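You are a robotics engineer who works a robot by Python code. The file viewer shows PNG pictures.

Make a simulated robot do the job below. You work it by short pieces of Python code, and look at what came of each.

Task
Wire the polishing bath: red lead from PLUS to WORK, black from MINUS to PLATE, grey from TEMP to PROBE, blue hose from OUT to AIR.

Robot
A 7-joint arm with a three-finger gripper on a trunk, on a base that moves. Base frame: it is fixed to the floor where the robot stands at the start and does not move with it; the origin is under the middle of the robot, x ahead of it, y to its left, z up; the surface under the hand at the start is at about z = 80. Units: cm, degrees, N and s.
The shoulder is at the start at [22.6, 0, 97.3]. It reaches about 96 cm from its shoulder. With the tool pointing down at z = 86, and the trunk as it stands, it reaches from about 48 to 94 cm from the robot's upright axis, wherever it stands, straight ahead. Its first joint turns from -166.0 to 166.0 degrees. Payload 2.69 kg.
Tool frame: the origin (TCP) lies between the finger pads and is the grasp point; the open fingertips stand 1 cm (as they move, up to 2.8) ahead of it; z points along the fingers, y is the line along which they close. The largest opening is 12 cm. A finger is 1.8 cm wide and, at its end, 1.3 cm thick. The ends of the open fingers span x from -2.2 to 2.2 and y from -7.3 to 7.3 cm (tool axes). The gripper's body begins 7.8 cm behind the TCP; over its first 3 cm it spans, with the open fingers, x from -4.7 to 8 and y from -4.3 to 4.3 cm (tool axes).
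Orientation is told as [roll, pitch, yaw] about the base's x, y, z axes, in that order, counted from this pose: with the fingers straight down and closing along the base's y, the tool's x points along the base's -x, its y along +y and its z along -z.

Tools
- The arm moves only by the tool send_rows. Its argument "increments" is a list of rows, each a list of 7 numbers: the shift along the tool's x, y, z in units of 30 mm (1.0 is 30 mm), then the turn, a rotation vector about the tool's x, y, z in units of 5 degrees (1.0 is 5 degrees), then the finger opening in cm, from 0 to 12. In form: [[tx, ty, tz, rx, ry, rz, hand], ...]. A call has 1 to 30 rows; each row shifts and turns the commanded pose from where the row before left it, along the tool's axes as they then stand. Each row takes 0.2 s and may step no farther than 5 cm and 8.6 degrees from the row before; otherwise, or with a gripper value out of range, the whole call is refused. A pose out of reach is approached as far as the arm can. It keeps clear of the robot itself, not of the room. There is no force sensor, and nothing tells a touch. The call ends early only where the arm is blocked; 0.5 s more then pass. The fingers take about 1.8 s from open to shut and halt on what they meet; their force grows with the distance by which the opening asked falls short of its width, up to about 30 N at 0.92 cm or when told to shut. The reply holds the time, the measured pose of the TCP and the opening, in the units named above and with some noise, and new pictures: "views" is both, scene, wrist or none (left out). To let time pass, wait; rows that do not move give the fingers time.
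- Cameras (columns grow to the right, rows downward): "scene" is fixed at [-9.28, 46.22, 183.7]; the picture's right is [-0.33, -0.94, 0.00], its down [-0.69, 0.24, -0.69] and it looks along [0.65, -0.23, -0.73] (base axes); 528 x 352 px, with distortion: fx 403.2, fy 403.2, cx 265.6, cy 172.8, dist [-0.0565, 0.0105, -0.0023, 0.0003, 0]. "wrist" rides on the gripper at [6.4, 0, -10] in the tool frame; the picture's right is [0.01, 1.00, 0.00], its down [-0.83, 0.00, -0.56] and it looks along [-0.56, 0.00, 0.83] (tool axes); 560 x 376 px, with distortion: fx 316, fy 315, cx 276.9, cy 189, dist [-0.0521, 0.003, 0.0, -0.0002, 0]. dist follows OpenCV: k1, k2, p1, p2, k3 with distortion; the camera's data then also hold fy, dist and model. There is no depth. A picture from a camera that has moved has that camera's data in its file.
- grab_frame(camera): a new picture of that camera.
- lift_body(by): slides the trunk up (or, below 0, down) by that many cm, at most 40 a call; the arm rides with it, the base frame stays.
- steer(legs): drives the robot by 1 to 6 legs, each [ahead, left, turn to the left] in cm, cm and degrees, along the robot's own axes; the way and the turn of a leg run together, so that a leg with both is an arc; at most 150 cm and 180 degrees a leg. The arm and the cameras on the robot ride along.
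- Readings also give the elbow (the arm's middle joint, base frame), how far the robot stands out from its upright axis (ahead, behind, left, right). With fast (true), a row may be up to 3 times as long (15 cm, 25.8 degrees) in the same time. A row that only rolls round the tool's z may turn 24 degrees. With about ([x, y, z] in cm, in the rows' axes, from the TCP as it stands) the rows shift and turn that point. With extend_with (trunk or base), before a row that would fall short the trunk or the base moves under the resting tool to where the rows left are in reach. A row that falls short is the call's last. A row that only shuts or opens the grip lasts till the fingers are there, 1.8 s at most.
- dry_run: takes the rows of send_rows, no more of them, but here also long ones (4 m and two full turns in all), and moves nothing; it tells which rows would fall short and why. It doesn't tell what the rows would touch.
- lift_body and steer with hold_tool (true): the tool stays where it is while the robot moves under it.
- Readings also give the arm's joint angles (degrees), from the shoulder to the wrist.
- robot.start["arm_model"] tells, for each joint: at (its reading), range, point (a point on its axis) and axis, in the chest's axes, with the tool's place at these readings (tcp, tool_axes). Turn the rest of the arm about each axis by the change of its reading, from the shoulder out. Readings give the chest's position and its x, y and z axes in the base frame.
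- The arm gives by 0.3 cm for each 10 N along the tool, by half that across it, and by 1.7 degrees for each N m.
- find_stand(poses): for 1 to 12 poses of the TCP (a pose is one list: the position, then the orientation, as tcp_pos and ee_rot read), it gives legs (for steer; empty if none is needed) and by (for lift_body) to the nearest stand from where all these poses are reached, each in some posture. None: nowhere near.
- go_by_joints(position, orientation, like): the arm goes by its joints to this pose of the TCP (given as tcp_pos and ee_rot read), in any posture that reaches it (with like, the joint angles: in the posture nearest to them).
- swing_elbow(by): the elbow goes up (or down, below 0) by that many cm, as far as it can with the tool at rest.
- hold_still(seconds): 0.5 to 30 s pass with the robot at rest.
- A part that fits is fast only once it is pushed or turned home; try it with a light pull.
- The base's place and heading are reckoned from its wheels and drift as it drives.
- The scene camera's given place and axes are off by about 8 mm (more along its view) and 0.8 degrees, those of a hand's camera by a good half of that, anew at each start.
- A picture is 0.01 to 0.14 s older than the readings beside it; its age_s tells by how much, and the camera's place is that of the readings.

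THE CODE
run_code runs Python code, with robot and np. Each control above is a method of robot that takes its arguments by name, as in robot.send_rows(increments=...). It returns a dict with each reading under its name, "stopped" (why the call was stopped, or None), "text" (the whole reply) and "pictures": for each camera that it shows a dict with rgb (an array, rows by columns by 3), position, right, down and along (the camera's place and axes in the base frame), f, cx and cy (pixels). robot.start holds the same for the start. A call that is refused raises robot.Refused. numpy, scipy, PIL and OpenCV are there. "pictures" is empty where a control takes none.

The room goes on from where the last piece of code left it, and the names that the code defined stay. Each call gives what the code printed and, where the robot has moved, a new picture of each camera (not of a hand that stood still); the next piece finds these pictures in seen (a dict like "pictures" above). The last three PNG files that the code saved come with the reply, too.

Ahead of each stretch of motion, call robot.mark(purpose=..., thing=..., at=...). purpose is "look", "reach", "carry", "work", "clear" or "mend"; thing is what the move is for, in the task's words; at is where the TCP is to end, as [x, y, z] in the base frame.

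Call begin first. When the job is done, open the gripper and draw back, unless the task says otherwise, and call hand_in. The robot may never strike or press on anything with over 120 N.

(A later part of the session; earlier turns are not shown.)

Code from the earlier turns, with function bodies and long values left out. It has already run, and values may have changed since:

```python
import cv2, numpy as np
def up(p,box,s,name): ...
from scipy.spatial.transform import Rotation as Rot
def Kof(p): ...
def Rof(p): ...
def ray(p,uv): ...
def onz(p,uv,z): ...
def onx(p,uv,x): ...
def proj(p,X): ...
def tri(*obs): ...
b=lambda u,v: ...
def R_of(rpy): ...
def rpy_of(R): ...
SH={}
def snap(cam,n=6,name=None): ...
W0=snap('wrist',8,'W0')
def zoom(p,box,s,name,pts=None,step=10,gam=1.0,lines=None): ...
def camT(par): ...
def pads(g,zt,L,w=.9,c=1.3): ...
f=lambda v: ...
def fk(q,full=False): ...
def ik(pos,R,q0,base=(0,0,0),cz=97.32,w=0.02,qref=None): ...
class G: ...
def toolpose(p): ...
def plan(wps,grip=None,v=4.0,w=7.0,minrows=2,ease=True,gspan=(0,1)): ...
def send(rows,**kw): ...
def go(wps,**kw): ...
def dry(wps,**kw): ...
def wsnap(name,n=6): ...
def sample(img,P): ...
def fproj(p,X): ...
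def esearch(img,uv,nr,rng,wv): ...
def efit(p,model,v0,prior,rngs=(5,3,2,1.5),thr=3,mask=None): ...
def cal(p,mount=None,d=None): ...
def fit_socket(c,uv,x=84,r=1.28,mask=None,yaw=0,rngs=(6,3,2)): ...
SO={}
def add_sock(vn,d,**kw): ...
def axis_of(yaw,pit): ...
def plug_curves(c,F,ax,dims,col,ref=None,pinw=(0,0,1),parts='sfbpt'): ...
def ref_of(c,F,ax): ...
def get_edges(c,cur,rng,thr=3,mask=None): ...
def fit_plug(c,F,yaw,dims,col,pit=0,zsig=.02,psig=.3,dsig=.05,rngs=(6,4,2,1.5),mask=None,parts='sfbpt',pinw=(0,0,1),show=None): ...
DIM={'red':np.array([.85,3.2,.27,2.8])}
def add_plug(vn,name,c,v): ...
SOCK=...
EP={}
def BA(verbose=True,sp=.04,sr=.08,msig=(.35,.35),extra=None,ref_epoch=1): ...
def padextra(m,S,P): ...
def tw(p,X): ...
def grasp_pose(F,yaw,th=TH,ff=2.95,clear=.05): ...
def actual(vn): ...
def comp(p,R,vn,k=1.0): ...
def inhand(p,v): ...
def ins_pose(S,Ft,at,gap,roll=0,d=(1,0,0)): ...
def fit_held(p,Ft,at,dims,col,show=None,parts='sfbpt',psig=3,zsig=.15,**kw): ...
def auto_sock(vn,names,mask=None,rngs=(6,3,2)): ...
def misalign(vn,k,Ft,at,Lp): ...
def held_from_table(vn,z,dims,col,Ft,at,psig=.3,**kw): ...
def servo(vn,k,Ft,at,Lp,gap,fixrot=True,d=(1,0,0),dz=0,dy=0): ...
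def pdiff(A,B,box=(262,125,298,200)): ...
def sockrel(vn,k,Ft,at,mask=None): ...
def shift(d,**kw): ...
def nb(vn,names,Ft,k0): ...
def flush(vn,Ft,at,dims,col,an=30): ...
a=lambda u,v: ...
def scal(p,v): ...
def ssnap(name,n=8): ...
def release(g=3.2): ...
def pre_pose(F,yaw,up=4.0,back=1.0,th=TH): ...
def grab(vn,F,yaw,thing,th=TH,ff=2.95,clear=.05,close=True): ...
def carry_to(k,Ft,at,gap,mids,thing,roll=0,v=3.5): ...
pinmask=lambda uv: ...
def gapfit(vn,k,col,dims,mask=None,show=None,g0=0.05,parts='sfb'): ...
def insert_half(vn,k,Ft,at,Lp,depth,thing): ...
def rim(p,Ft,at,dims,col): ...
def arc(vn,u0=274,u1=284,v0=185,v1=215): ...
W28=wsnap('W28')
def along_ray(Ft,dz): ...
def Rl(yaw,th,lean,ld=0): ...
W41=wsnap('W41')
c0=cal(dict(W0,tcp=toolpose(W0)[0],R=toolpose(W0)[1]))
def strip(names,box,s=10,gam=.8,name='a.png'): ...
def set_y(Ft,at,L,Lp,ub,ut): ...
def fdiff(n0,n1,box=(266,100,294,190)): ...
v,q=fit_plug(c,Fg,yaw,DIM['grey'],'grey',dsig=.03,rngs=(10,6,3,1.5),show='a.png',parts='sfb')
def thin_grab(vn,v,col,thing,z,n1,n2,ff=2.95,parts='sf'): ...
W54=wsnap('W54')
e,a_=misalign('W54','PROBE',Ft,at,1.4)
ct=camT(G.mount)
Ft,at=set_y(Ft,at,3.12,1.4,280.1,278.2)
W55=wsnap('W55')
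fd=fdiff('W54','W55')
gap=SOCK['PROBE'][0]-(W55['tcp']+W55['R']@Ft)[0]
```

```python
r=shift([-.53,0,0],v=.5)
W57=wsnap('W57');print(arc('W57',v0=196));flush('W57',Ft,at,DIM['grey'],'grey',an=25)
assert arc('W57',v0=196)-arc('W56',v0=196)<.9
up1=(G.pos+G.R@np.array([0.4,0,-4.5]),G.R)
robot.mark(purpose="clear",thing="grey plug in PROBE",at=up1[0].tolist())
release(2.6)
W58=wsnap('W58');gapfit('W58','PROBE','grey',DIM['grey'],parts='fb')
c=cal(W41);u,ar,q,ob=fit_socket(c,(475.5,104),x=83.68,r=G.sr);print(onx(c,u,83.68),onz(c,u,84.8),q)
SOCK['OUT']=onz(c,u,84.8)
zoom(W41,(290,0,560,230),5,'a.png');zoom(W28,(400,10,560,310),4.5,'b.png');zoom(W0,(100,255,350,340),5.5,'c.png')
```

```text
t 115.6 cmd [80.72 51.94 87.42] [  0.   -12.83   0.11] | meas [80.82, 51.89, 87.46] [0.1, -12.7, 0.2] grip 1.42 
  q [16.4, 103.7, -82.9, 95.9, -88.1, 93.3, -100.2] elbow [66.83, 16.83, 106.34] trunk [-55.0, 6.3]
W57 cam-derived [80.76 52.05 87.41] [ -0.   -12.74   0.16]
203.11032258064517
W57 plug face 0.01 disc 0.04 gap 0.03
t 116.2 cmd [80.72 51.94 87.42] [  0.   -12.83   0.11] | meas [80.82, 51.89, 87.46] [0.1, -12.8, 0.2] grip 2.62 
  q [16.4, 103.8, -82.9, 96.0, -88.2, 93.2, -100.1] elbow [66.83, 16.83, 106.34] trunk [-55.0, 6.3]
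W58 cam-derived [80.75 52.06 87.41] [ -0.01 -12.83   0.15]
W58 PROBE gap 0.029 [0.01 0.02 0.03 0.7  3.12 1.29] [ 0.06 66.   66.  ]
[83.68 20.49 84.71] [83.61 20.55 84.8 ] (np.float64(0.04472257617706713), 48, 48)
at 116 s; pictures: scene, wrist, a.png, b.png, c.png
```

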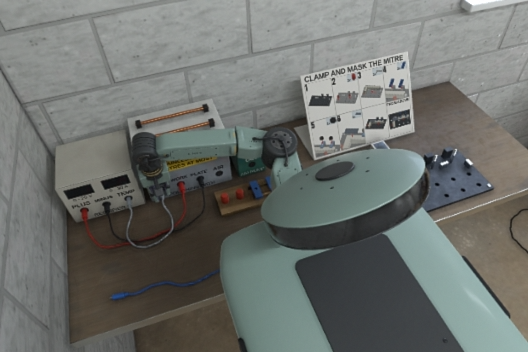

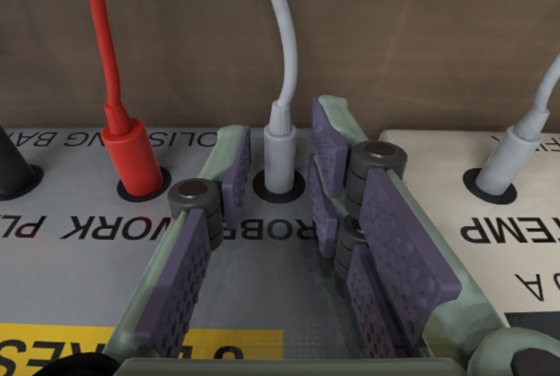

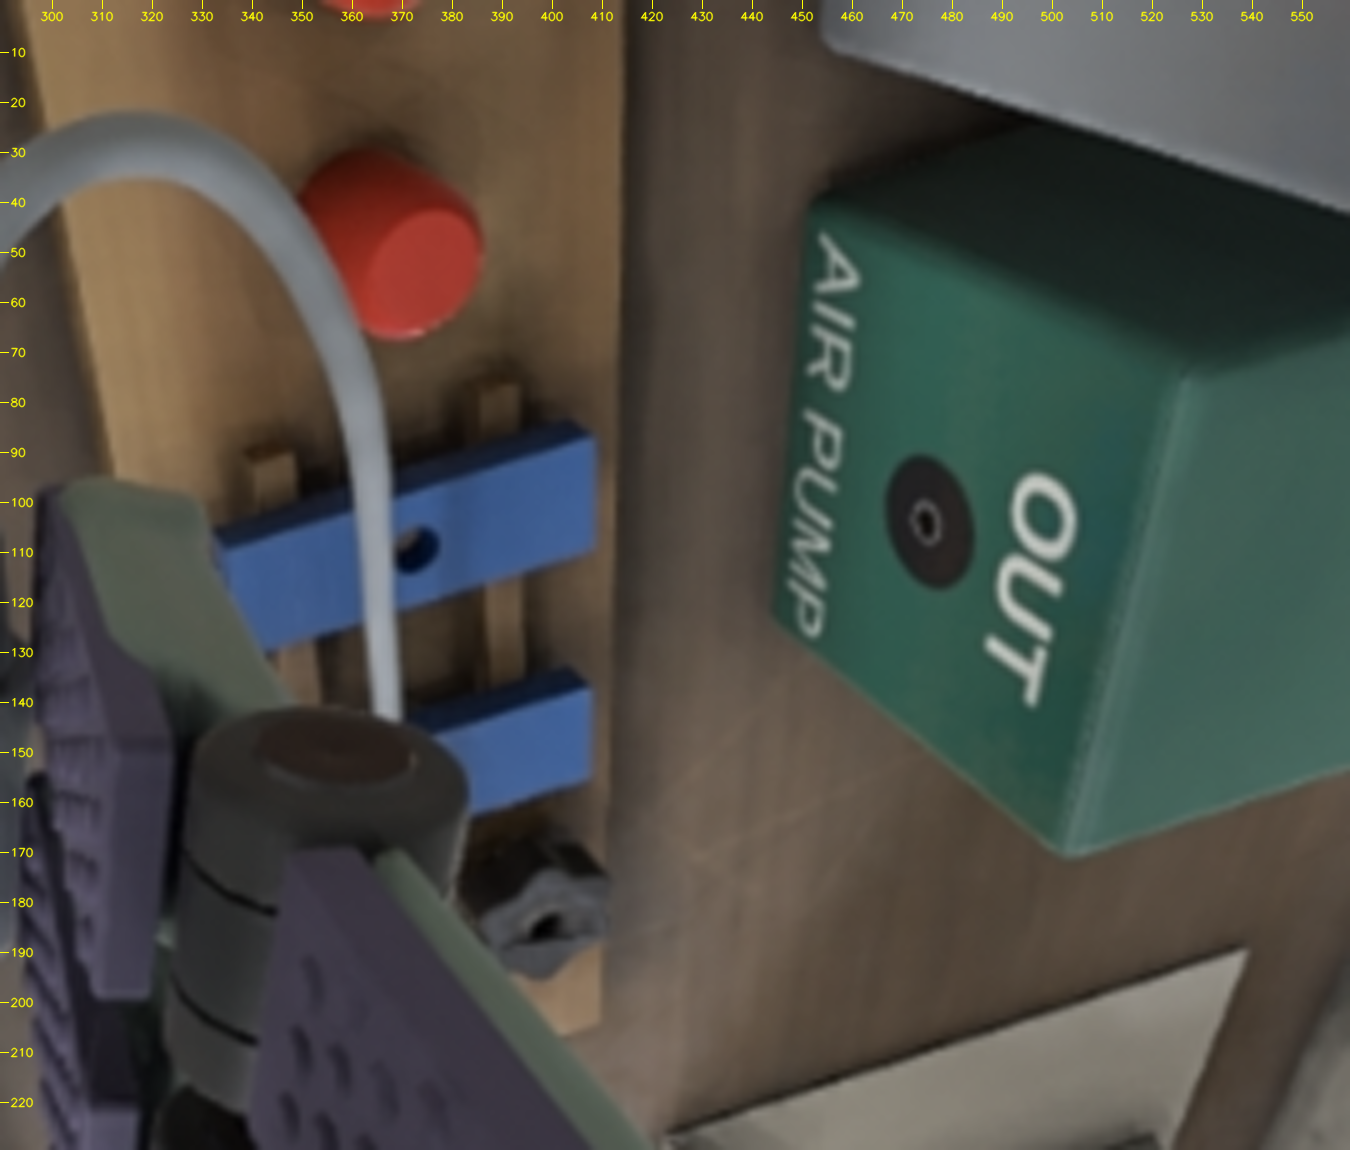

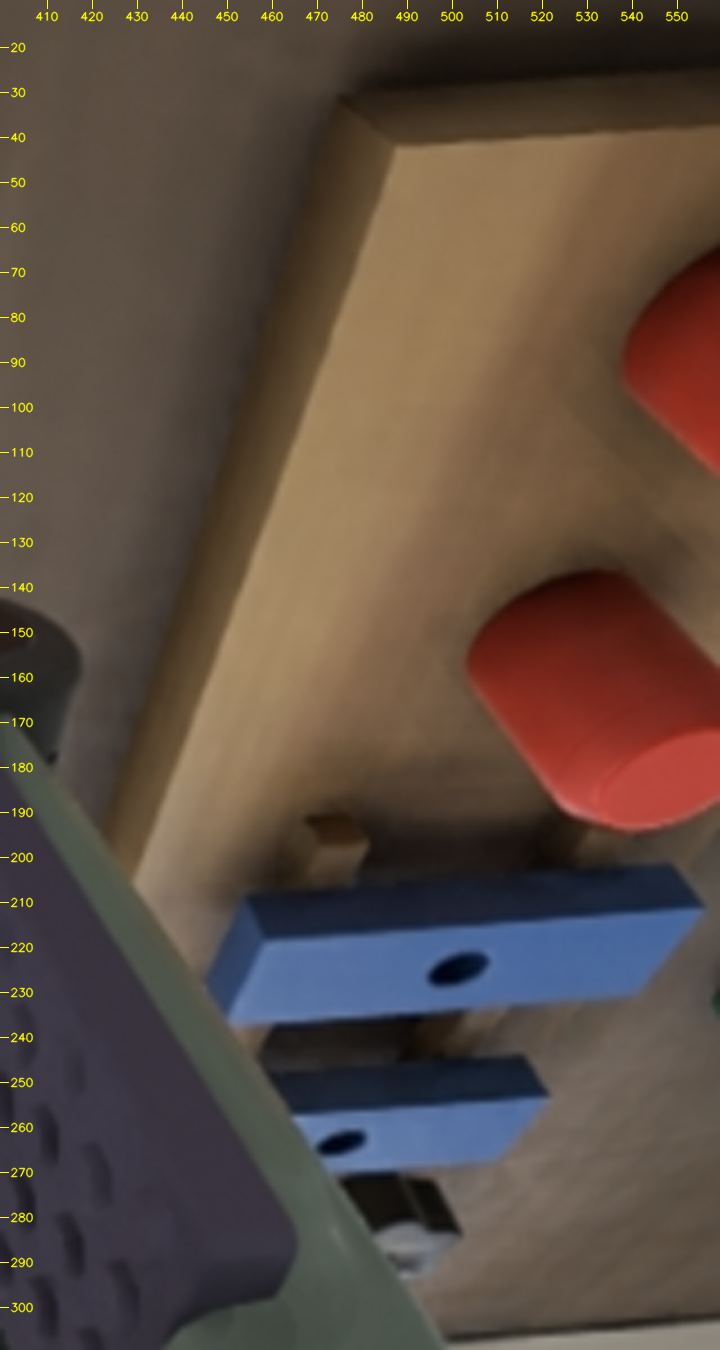

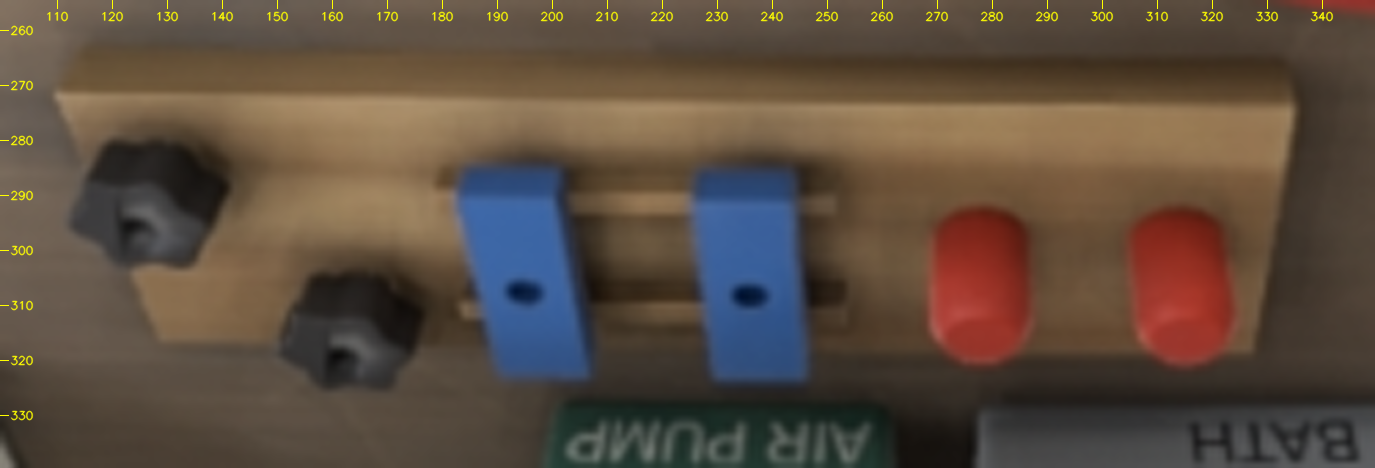

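```python
c41,c28,c30,c51,c53=[cal(SH[n]) for n in ('W41','W28','W30','W51','W53')]
print('clamp hole',tri((c41,(373,109.5)),(c28,(501.5,225)),(c0,(236,308.5))))
print('clamp corner',tri((c41,(408.5,86.5)),(c28,(555.5,211.5))))
print('peg2 top',tri((c41,(375,54)),(c0,(278,316.5))))
print('peg1 top',tri((c30,(130,84)),(c0,(315,316.5))))
print('board corner',tri((c28,(487.5,42)),(c0,(335,273.5))))
cb=cal(W28);vb,q=fit_plug(cal(W41),onz(cal(W41),(102,141),80.49),-93,[.69,3.12,.25,1.0],'blue',dsig=.03,parts='sfb');print(vb,q)
PS={'R':[*grasp_pose(vb[:3],vb[3])[0],0,-13,vb[3]],'Rpre':[*pre_pose(vb[:3],vb[3])[0],0,-13,vb[3]],'OUT':[80.7,20.5,87.4,0,-13,0],'L100':[55.5,46.5,83.1,0,-13,100],'L108':[56,46,83.1,0,-13,108],'AIR':[80.7,32.1,87.4,0,-13,0]}
for base,cz in [((9.55,23.6,0),97.3),((9.55,23.6,0),85),((9.55,13,0),97.3),((9.55,8,0),97.3),((11,10,0),97.3)]:
    print(base,cz)
    for k,p in PS.items():
        q0=np.array([50,105,-80,125,-70,95,0 if k[0]=='R' else -130.])
        q,e,el=ik(p[:3],R_of(p[3:]),q0,base,cz);print('  ',k,np.round(q),round(e,2),np.round(el))
```

```text
clamp hole (array([73.96, 22.6 , 83.39]), [0.13, 0.08, 0.1])
clamp corner (array([77.64, 23.52, 83.17]), [0.06, 0.06])
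peg2 top (array([74.02, 28.25, 84.6 ]), [0.13, 0.13])
peg1 top (array([74.1 , 33.19, 84.55]), [0.11, 0.11])
board corner (array([68.88, 35.74, 81.68]), [0.05, 0.05])
[ 48.74  26.82  80.49 -95.22  -0.06   0.69   3.14   0.25   1.  ] (np.float64(0.059440705571125865), 45, 45)
(9.55, 23.6, 0) 97.3
   R [ 45. 107. -73. 147. -59.  99.  19.] 3.85 [ 59.   2. 109.]
   Rpre [ 46. 109. -63. 147. -52. 100.  21.] 1.92 [ 58.   2. 110.]
   OUT [  63.  101.  -77.  114.  -85.   89. -127.] 0.0 [ 51.  -6. 105.]
   L100 [  32.   87.  -71.  140.  -80.   91. -171.] 0.0 [64.  7. 96.]
   L108 [  21.   67.  -60.  140.  -85.  115. -172.] 2.01 [65. 14. 85.]
   AIR [  47.  102.  -78.  112.  -86.   91. -113.] 0.0 [ 59.   0. 106.]
(9.55, 23.6, 0) 85
   R [ 53. 113. -48. 143. -39. 106.  16.] 0.0 [ 53.  -1. 101.]
   Rpre [ 51. 116. -44. 137. -36. 110.  16.] 0.0 [ 54.   1. 103.]
   OUT [  60.  109.  -66.  103.  -75.   99. -131.] 0.0 [52. -4. 98.]
   L100 [  26.   94.  -53.  130.  -64.  101. -169.] 0.0 [65. 10. 90.]
   L108 [  18.   83.  -46.  129.  -67.  115. -172.] 0.12 [67. 15. 83.]
   AIR [  45.  111.  -68.  102.  -76.  100. -118.] 0.0 [58.  3. 99.]
(9.55, 13, 0) 97.3
   R [ 23. 106. -76. 143. -62.  96.  36.] 0.0 [ 65.   2. 108.]
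   Rpre [ 22. 108. -71. 139. -56.  99.  35.] 0.0 [ 65.   3. 110.]
   OUT [  48.  102.  -78.  113.  -86.   91. -114.] 0.0 [ 58. -11. 106.]
   L100 [  14.   92.  -76.  127.  -83.   87. -166.] 0.0 [68.  8. 99.]
   L108 [   9.   76.  -67.  127.  -90.  104. -172.] 0.93 [67. 11. 90.]
   AIR [  31.  104.  -81.  106.  -87.   92. -104.] 0.0 [ 64.  -2. 106.]
(9.55, 8, 0) 97.3
   R [ 14. 106. -79. 136. -63.  96.  39.] 0.0 [ 66.   3. 108.]
   Rpre [ 13. 108. -74. 133. -58.  99.  38.] 0.0 [ 66.   4. 109.]
   OUT [  41.  103.  -79.  110.  -86.   91. -109.] 0.0 [ 61. -12. 106.]
   L100 [   6.   93.  -78.  120.  -85.   86. -165.] 0.0 [ 68.   8. 100.]
   L108 [   4.   82.  -71.  120.  -90.   98. -172.] 0.87 [68.  9. 93.]
   AIR [  23.  104.  -82.  101.  -88.   92. -101.] 0.0 [ 66.  -2. 106.]
(11, 10, 0) 97.3
   R [ 16. 106. -78. 141. -62.  96.  41.] 0.0 [ 68.   4. 108.]
   Rpre [ 15. 108. -72. 137. -57.  99.  40.] 0.0 [ 67.   4. 109.]
   OUT [  45.  103.  -78.  114.  -86.   91. -109.] 0.0 [ 61. -12. 106.]
   L100 [   8.   93.  -77.  125.  -84.   86. -163.] 0.0 [ 70.   8. 100.]
   L108 [   7.   84.  -72.  124.  -87.   96. -172.] 0.01 [70.  9. 94.]
   AIR [  27.  104.  -81.  106.  -87.   92. -100.] 0.0 [ 66.  -3. 106.]
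at 116 s; pictures: none, as the robot has not moved
```

```python
auto_sock('W41',['OUT']);auto_sock('W12',['OUT']);auto_sock('W51',['OUT'],mask=lambda uv:(uv[:,0]-490)*1.25>(uv[:,1]-305))
s=BA(0,extra=padextra);print(SOCK['OUT'])
wps=[up1,([72,50,93.5],[0,-13,-15]),([62,47,93.5],[0,-13,-52])]
rows,_=plan(wps,v=4.3);t=robot.dry_run(increments=rows)['text'];assert 'every row' in t
robot.mark(purpose="reach",thing="blue hose, right plug",at=grasp_pose(vb[:3],vb[3])[0].tolist())
r=send(rows);W59=wsnap('W59')
before=(G.pos.copy(),G.R.copy(),W59['tcp'].copy(),W59['R'].copy())
r=robot.steer(legs=[[0,-12,0]]);print(r['text']);G.last=r
W60=wsnap('W60');EP['W60']=2
dR=W60['R']@before[3].T;dyaw=Rot.from_matrix(dR).as_rotvec()[2]
G.pos=before[0]+(W60['tcp']-before[2])*[1,1,0];G.R=Rot.from_euler('z',dyaw).as_matrix()@before[1];W60['cmd']=(G.pos.copy(),G.R.copy());print(G.pos,np.degrees(dyaw))
zoom(W60,(0,0,560,376),2.5,'b.png',step=20)
```

```text
W41 OUT pred [475.2  104.08] got [475.18 104.09] 0.0361 [ 0.04 48.   48.  ]
W12 OUT pred [543.25 298.5 ] got [543.03 299.35] 0.0383 [ 0.05 48.   48.  ]
W51 OUT pred [496.33 303.45] got [497.28 302.5 ] 0.0416 [ 0.05 33.   48.  ]
[83.6  20.58 84.8 ]
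t 118.6 cmd [62.  47.  93.5] [ -0. -13. -52.] | meas [62.09, 46.91, 93.44] [0.3, -13.3, -52.3] grip 2.62 
  q [21.5, 117.4, -73.9, 118.9, -64.7, 101.4, -27.2] elbow [62.61, 15.29, 114.86] trunk [-55.0, 6.3]
W59 cam-derived [62.04 46.96 93.44] [  0.18 -13.29 -52.34]
time: 120.3
tcp_pos: [62.18, 34.84, 93.5]
ee_rot: [0.1, -13.2, -52.3]
grip_width: 2.62
joint angles: [21.5, 117.3, -73.9, 118.9, -64.7, 101.4, -27.3]
elbow: [62.73, 3.38, 114.68]
trunk travel left (down, up): [-55.1, 6.3]
robot x, y, heading: [9.38, 11.89, -0.3]
stands out: [60.3, 30.6, 32.8, 30.6]
chest position: [22.24, 11.64, 97.26]
chest axes: [[1.0, -0.0018, 0.0], [0.0018, 1.0, -0.0002], [0.0, 0.0002, 1.0]]
W60 cam-derived [62.11 34.91 93.44] [  0.1  -13.29 -52.34]
[62.08 34.94 93.5 ] -0.03200830203556492
at 120 s; pictures: scene, wrist, b.png
```

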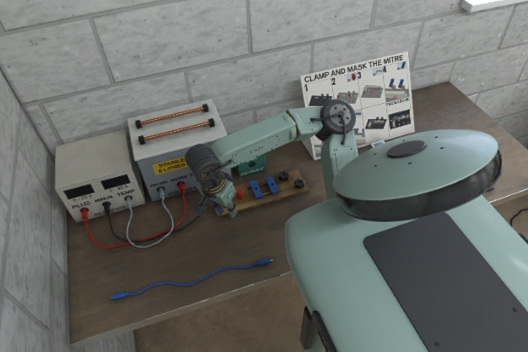

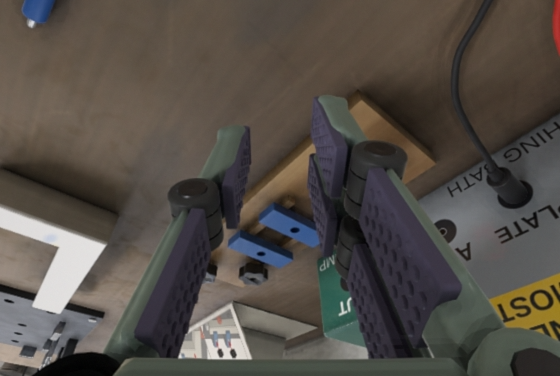

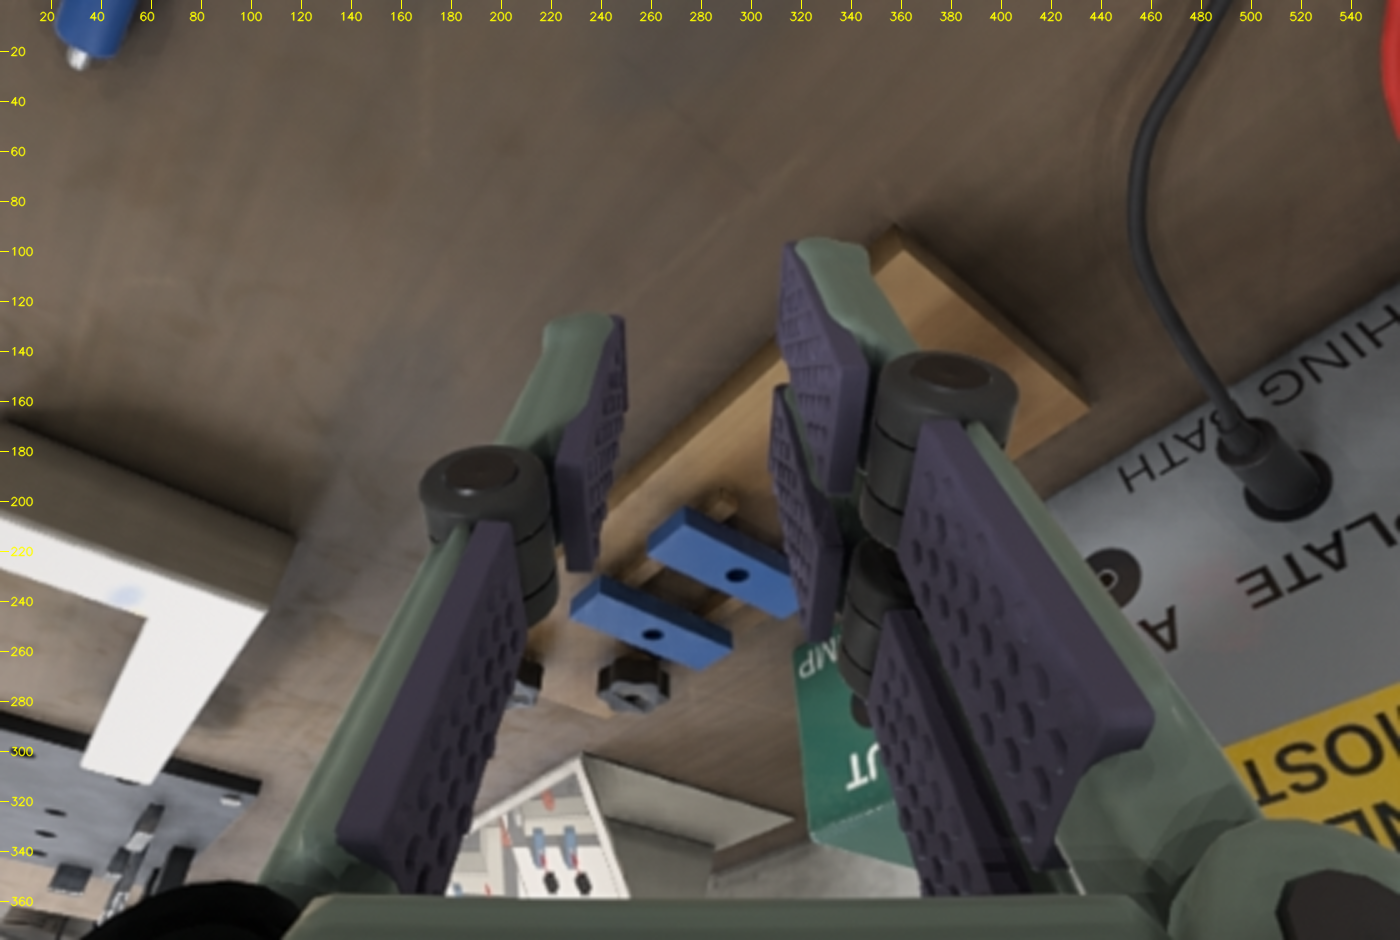

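```python
c=cal(W60)
dA=onz(c,(442.5,231),84.8)-SOCK['AIR'];dC=onz(c,(294.5,229.7),83.35)-np.array([73.96,22.6,83.35]);dB=onz(c,(32,23),80.49)-(vb[:3]+axis_of(vb[3],0)*.8);print(dA,dC,dB)
Fb=vb[:3]+dB*[1,1,0];pp,pR=pre_pose(Fb,vb[3],up=3.6)
wps=[([54,33,90.5],[0,-13,-78]),(pp,pR)]
rows,_=plan(wps,v=4.0);t=robot.dry_run(increments=rows)['text'];print(t);assert 'every row' in t
r=send(rows)
W61=wsnap('W61');EP['W61']=2;c=cal(W61)
DIM['blue']=np.array([.69,3.13,.25,1.0])
v,q=fit_plug(c,Fb,vb[3],DIM['blue'],'blue',dsig=.03,rngs=(10,6,3,1.5),show='a.png',parts='sfb');print(v,q)
```

```text
[-0.07  0.02  0.01] [ 0.03 -0.21  0.  ] [ 0.11  0.09 -0.  ]
every row is in reach
t 122.9 cmd [49.21 30.85 86.77] [  0.   -13.   -95.22] | meas [49.5, 30.82, 86.57] [0.1, -12.8, -95.2] grip 2.62 
  q [21.3, 112.6, -74.2, 137.9, -56.5, 94.1, 33.1] elbow [64.06, 3.05, 112.12] trunk [-55.1, 6.3]
W61 cam-derived [49.51 30.92 86.53] [  0.03 -12.85 -95.13]
[ 48.83  27.01  80.49 -95.13  -0.04   0.68   3.13   0.25   1.  ] (np.float64(0.04881224039595349), 45, 45)
at 123 s; pictures: scene, wrist, a.png
```

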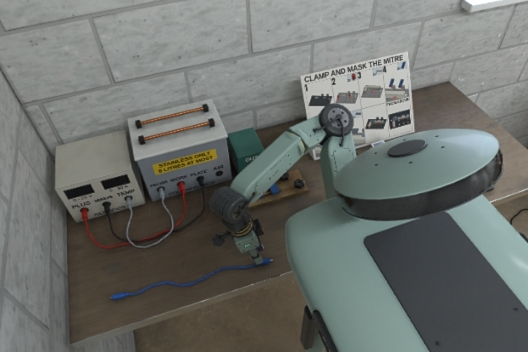

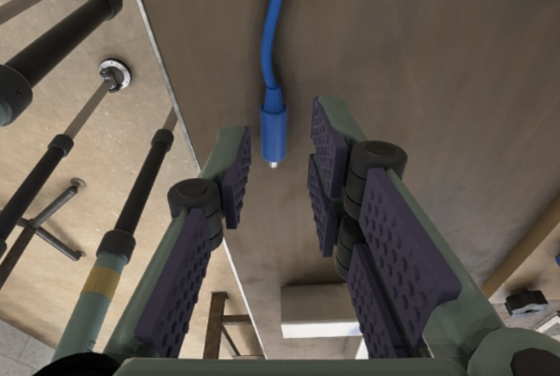

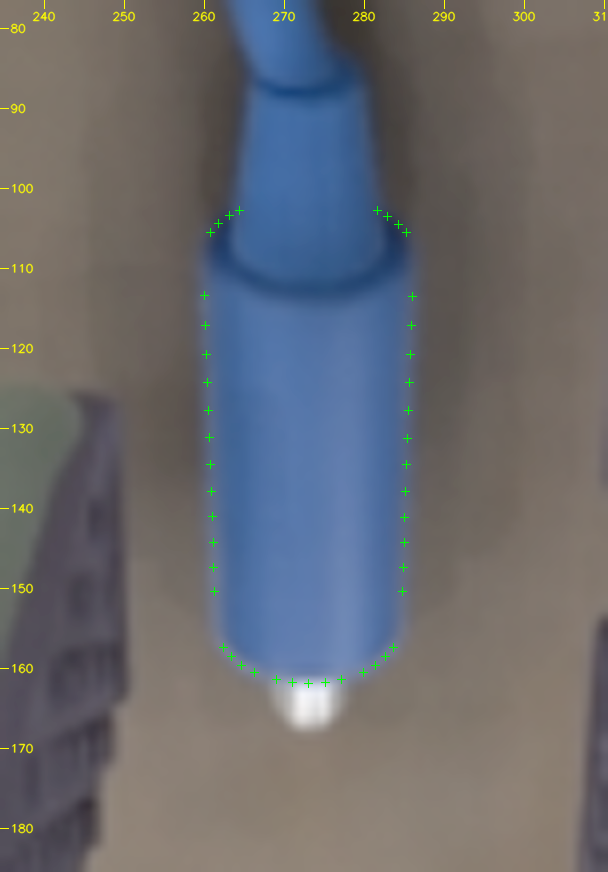

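```python
Ft,at=thin_grab('W61',v,'blue',"blue hose, right plug",80.49,'W62','W63',ff=3.0,parts='sfb')
EP['W62']=EP['W63']=2
strip(['W62','W63'],(258,95,302,212),8)
```

```text
t 124.1 cmd [48.89 29.98 83.28] [ -0.04 -13.12 -95.17] | meas [48.94, 30.0, 83.24] [0.2, -12.9, -95.2] grip 2.26 
  q [21.1, 111.1, -79.2, 141.4, -61.2, 90.7, 34.9] elbow [64.62, 2.7, 111.08] trunk [-55.1, 6.3]
W62 cam-derived [49.   30.19 83.25] [  0.15 -12.96 -95.16]
[ 48.8   26.91  80.49 -95.02   0.04   0.68   3.15   0.25   1.  ] (np.float64(0.08338589926789283), 45, 45)
ff [ 3.19  0.11 -2.75]
trim [ 0.04 -0.19 -0.12]
t 125.0 cmd [48.93 29.78 83.16] [ -0.04 -13.12 -95.17] | meas [48.99, 29.83, 83.08] [0.2, -13.1, -95.1] grip 1.43 
  q [21.2, 110.7, -79.0, 141.4, -61.1, 91.4, 35.0] elbow [64.63, 3.11, 110.51] trunk [-55.1, 6.3]
W63 cam-derived [48.93 29.87 83.08] [  0.25 -13.22 -95.31]
[ 48.7   26.96  80.49 -96.8    0.01   0.69   3.13   0.25   1.  ] (np.float64(0.08793044171700608), 13, 13)
[-2.24 -0.01  3.18] [-0.97 -0.03  0.23] ff [ 2.89 -0.01 -2.6 ]
at 125 s; pictures: scene, wrist, a.png
```

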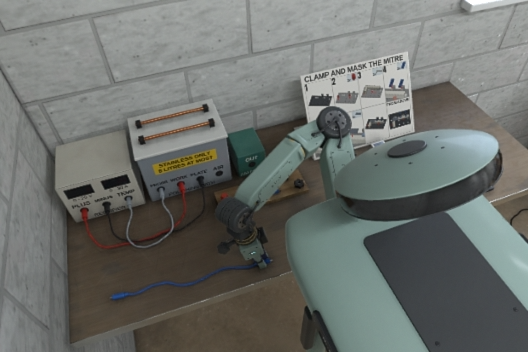

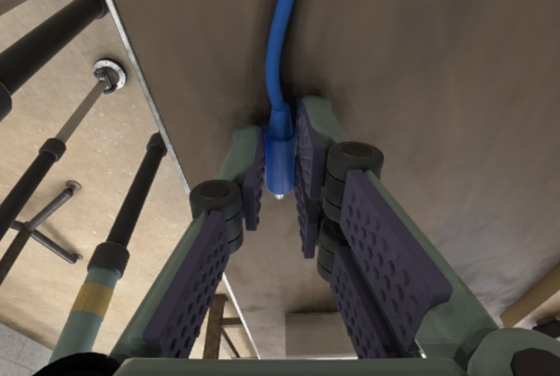

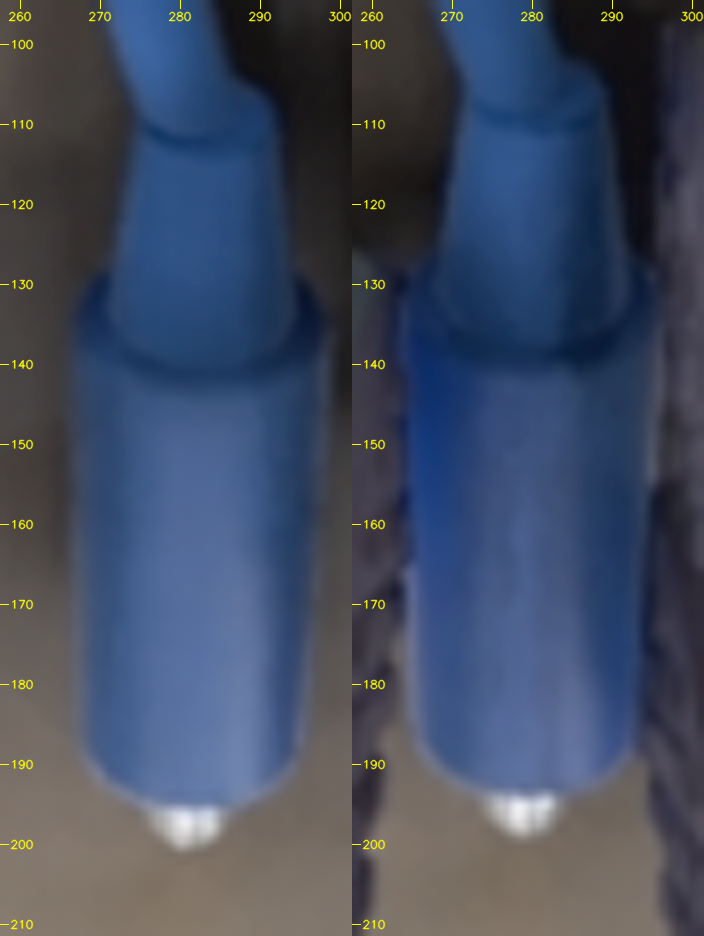

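```python
at=np.array([-.974,0,.228]);Ft,at=set_y(Ft,at,3.13,1.0,279.9,278.9);print(Ft,at)
mids=[([50.3,27.5,87.3],[0,-13,-93]),([54,17,90.5],[0,-13,-85]),([60,9.5,92],[0,-13,-62]),([68,13.5,92],[0,-13,-30]),([75,19.7,90.5],[0,-13,-6])]
r=carry_to('OUT',Ft,at,2.0,mids,"blue hose to OUT",v=3.6)
if r:
    W64=wsnap('W64');EP['W64']=2
    S13=ssnap('S13',6);zoom(S13,(110,140,320,310),6,'a.png',gam=.7)
    zoom(W64,(220,90,340,250),7,'b.png',gam=.7)
```

```text
[-2.24 -0.01  3.18] [-0.97  0.    0.23]
t 129.3 cmd [78.7  20.6  87.39] [  0.   -13.17  -0.12] | meas [78.8, 20.35, 87.43] [0.0, -13.7, -0.3] grip 1.43 
  q [47.3, 100.0, -75.9, 116.3, -87.6, 93.4, -109.7] elbow [58.62, -11.87, 104.32] trunk [-55.1, 6.3]
W64 cam-derived [78.8  20.58 87.44] [ -0.   -13.66  -0.38]
at 129 s; pictures: scene, wrist, a.png, b.png
```

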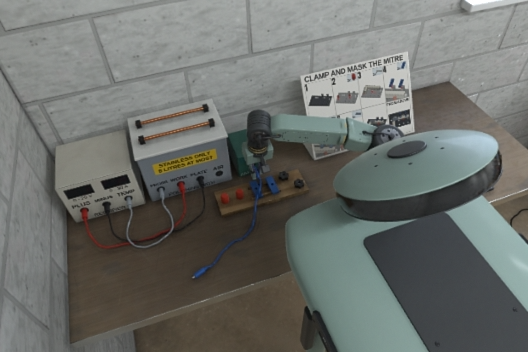

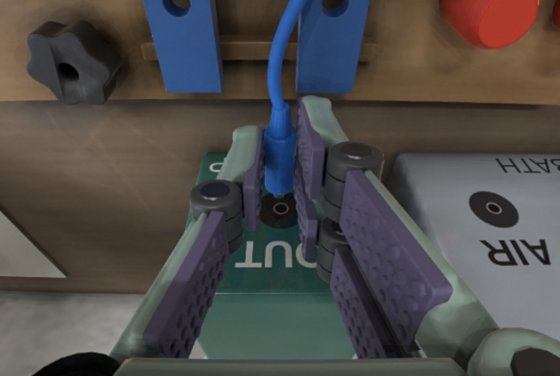

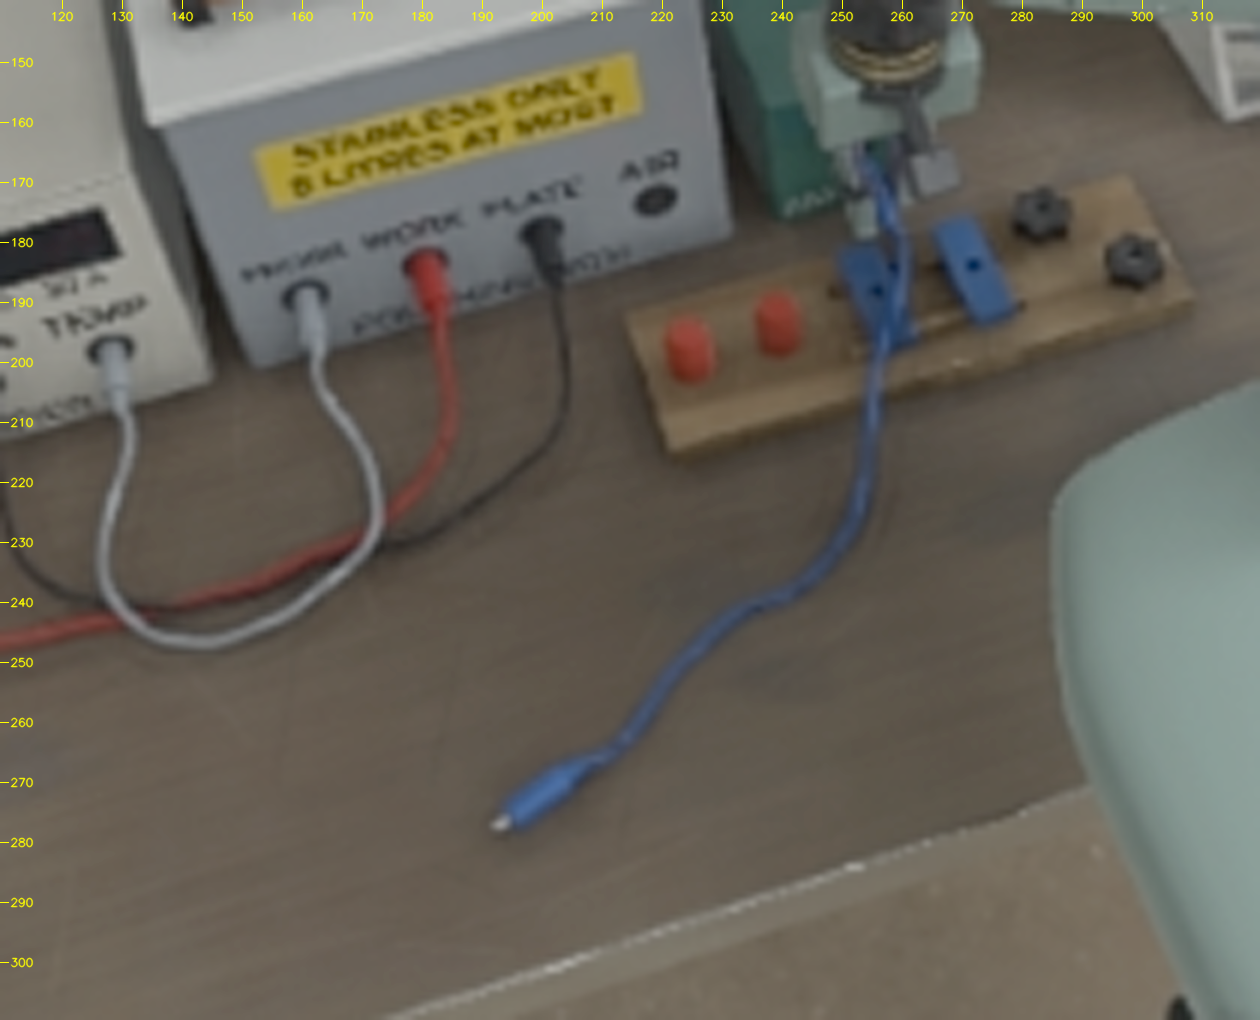

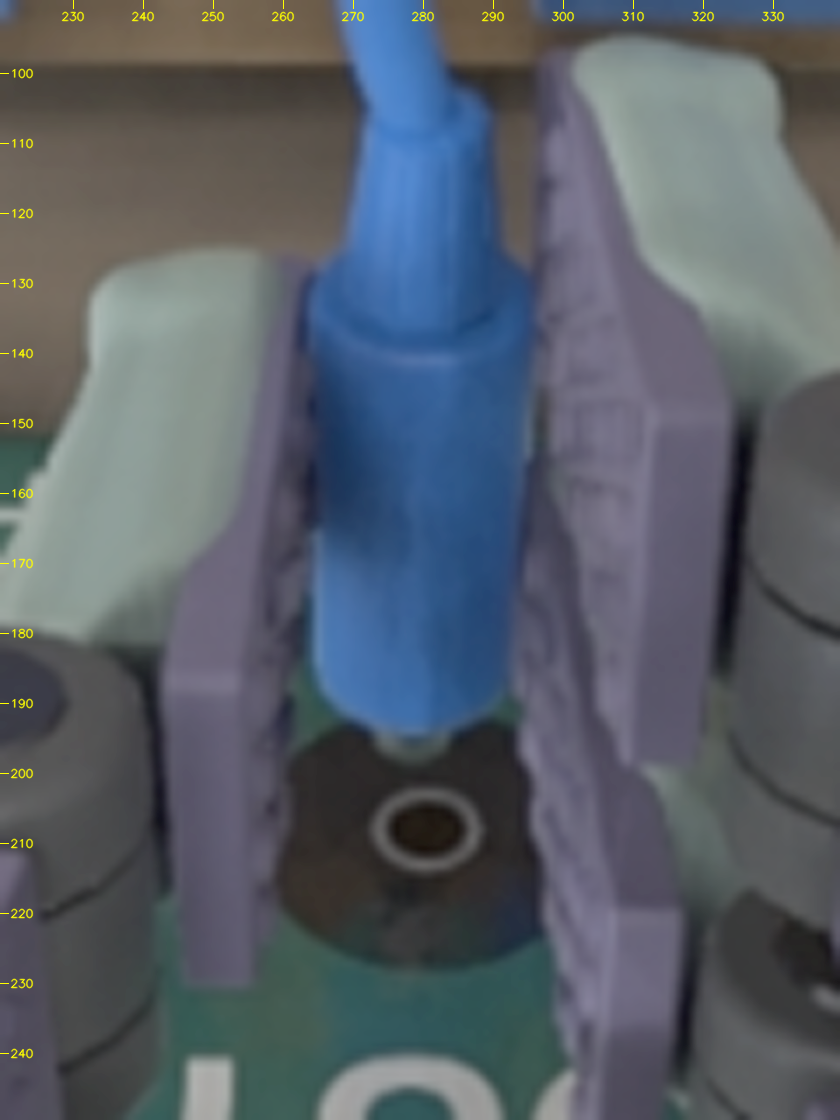

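```python
def ring(vn,k,r0=.4):
    c=cal(SH[vn]);S=SOCK[k];an=np.linspace(0,2*np.pi,32,endpoint=False);O=np.c_[0*an,np.cos(an),np.sin(an)];T=np.c_[0*an,-np.sin(an),np.cos(an)]
    v,ob,q=efit(c,lambda v:(S+[0,v[0],v[1]]+O*v[2],T,O,np.ones((32,3))/3),[0,0,r0],lambda v:[(v[2]-r0)/.1],(4,2,1.5),thr=3);print('ring',k,v,fproj(c,S+[0,v[0],v[1]]),q)
auto_sock('W64',['AIR'])
c=cal(W64);u,ar,q,ob=fit_socket(c,(280.5,208.6),x=SOCK['OUT'][0],r=G.sr,mask=lambda uv:(abs(uv[:,0]-278)<16)&~((abs(uv[:,0]-279)<11)&(uv[:,1]<210)),rngs=(2,1.5));print(u,ar,q)
SO['W64','OUT']=(np.array([280.5,208.5]),ar)
s=BA(1,extra=padextra,ref_epoch=2);print(G.D['W64'])
Ft,at=set_y(Ft,at,3.13,.95,279.8,278.5)
e,a_=misalign('W64','OUT',Ft,at,.95);ct=camT(G.mount)
zoom(W64,(250,175,310,235),14,'a.png',gam=.6,pts=fproj(ct,np.array([Ft+at*.95,Ft+at*(.95-e[0])])))
```

```text
W64 AIR pred [490.5  207.97] got [493.07 208.15] 0.0628 [ 0.04 48.   48.  ]
[280.4  208.41] 0.07687352841602209 (np.float64(0.053061322591184214), 14, 48)
mount [-0.27 -0.19  0.24 -0.2  -0.12  0.08] sd [0.02 0.02 0.03 0.08 0.08 0.06] r 1.291 chi2 63.8 dof 137 ep {1: array([-0.17,  0.02,  0.34])}
  AIR [83.61 32.13 84.8 ] [0.07 0.06 0.04]
  MINUS [83.34 69.56 84.8 ] [0.34 0.08 0.03]
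  OUT [83.63 20.53 84.8 ] [0.07 0.04 0.04]
  PLATE [83.56 38.73 84.8 ] [0.1  0.06 0.03]
  PLUS [83.27 76.56 84.82] [0.39 0.08 0.03]
  PROBE [83.46 51.97 84.8 ] [0.2  0.07 0.03]
  TEMP [83.4  62.57 84.79] [0.28 0.07 0.03]
  WORK [83.51 45.35 84.8 ] [0.15 0.07 0.03]
  blueL_c [52.38 69.93 80.5 ] [0.33 0.28 0.1 ]
  redL_c [70.41 65.32 80.68] [0.3  0.14 0.05]
  redL_t [71.03 69.56 80.68] [0.33 0.14 0.04]
[ 0.   -0.   -0.07 -0.03  0.02 -0.  ]
tip-socket [-0.96 -0.12  0.01] axis [ 1.   -0.01  0.01] face gap 1.91
at 129 s; pictures: a.png
```

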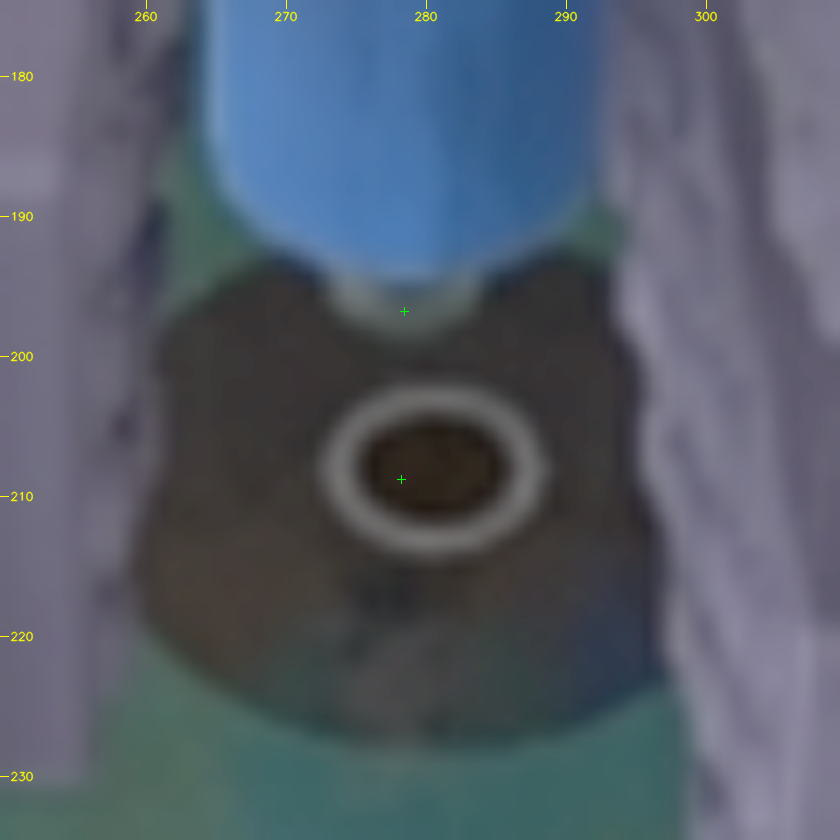

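```python
robot.mark(purpose="work",thing="blue hose into OUT",at=servo('W64','OUT',Ft,at,.95,0,False)[0].tolist())
r=go([servo('W64','OUT',Ft,at,.95,1.25,dz=-.02),servo('W64','OUT',Ft,at,.95,.45,dz=-.02)],v=.5)
W65=wsnap('W65');EP['W65']=2;nb('W65',['AIR'],Ft,'OUT');print(fdiff('W64','W65'));flush('W65',Ft,at,DIM['blue'],'blue',an=25)
strip(['W64','W65'],(250,95,310,235),8,gam=.6)
```

```text
t 130.6 cmd [80.18 20.69 87.39] [  0.   -12.69   0.34] | meas [80.12, 20.48, 87.44] [-0.4, -12.5, 0.2] grip 1.43 
  q [45.6, 100.2, -76.6, 112.8, -87.1, 93.9, -112.2] elbow [59.28, -11.15, 104.41] trunk [-55.1, 6.3]
W65 cam-derived [80.08 20.52 87.43] [ -0.45 -12.45   0.21]
by readings: socket-face [ 0.66  0.07 -0.01]
  AIR [503.97 195.24] [501.39 196.01] [ 0.06 48.   48.  ] seen at [ 0.06 -0.11  0.  ]
[np.float64(138.38888888888889), np.float64(137.83333333333334)]
W65 plug face 0.034 disc 0.29 gap 0.257
at 131 s; pictures: scene, wrist, a.png
```

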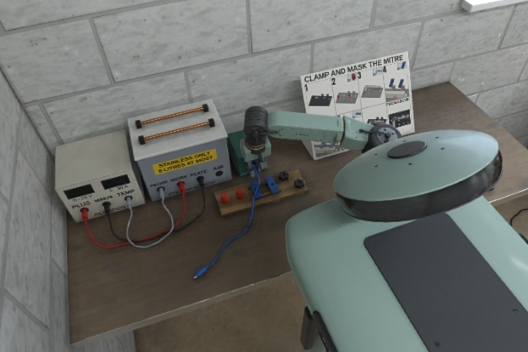

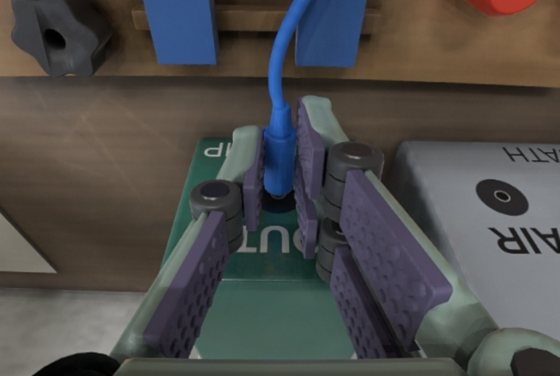

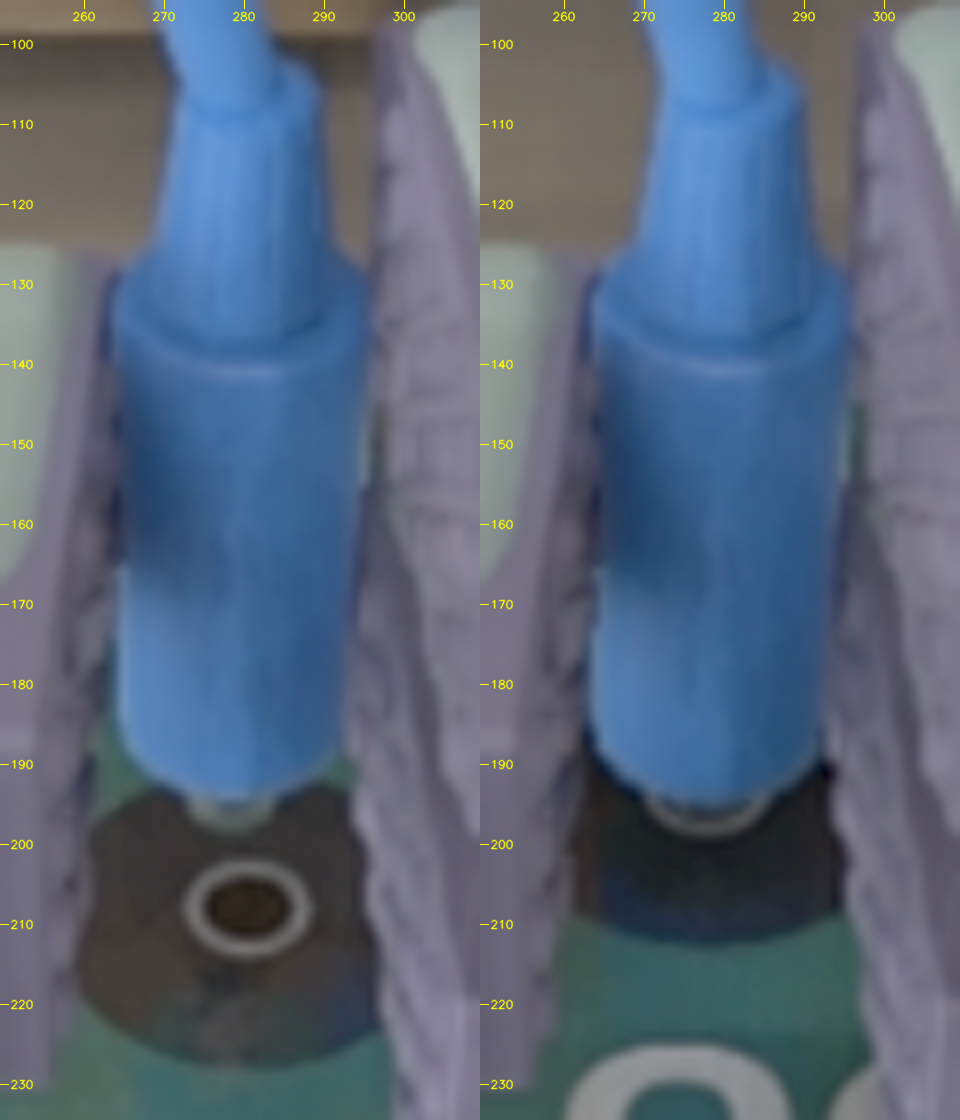

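```python
r=shift([1.0,0,0],v=.5)
W66=wsnap('W66');EP['W66']=2;nb('W66',['AIR'],Ft,'OUT');print(fdiff('W64','W66'),arc('W66',v0=198));flush('W66',Ft,at,DIM['blue'],'blue',an=25)
strip(['W65','W66'],(250,95,310,235),8,gam=.6)
```

```text
t 131.6 cmd [81.18 20.69 87.39] [  0.   -12.69   0.34] | meas [80.79, 20.64, 87.47] [-0.3, -12.0, 0.3] grip 1.43 
  q [45.1, 100.2, -76.9, 111.3, -87.0, 93.9, -113.2] elbow [59.44, -11.23, 104.08] trunk [-55.1, 6.3]
W66 cam-derived [80.63 20.64 87.39] [ -0.33 -12.12   0.21]
by readings: socket-face [ 0.07 -0.08  0.02]
  AIR [507.01 187.6 ] [507.33 187.65] [ 0.03 48.   48.  ] seen at [0.   0.02 0.  ]
[np.float64(138.38888888888889), np.float64(137.73684210526315)] 204.52447552447552
W66 plug face 0.037 disc 0.055 gap 0.018
at 132 s; pictures: scene, wrist, a.png
```

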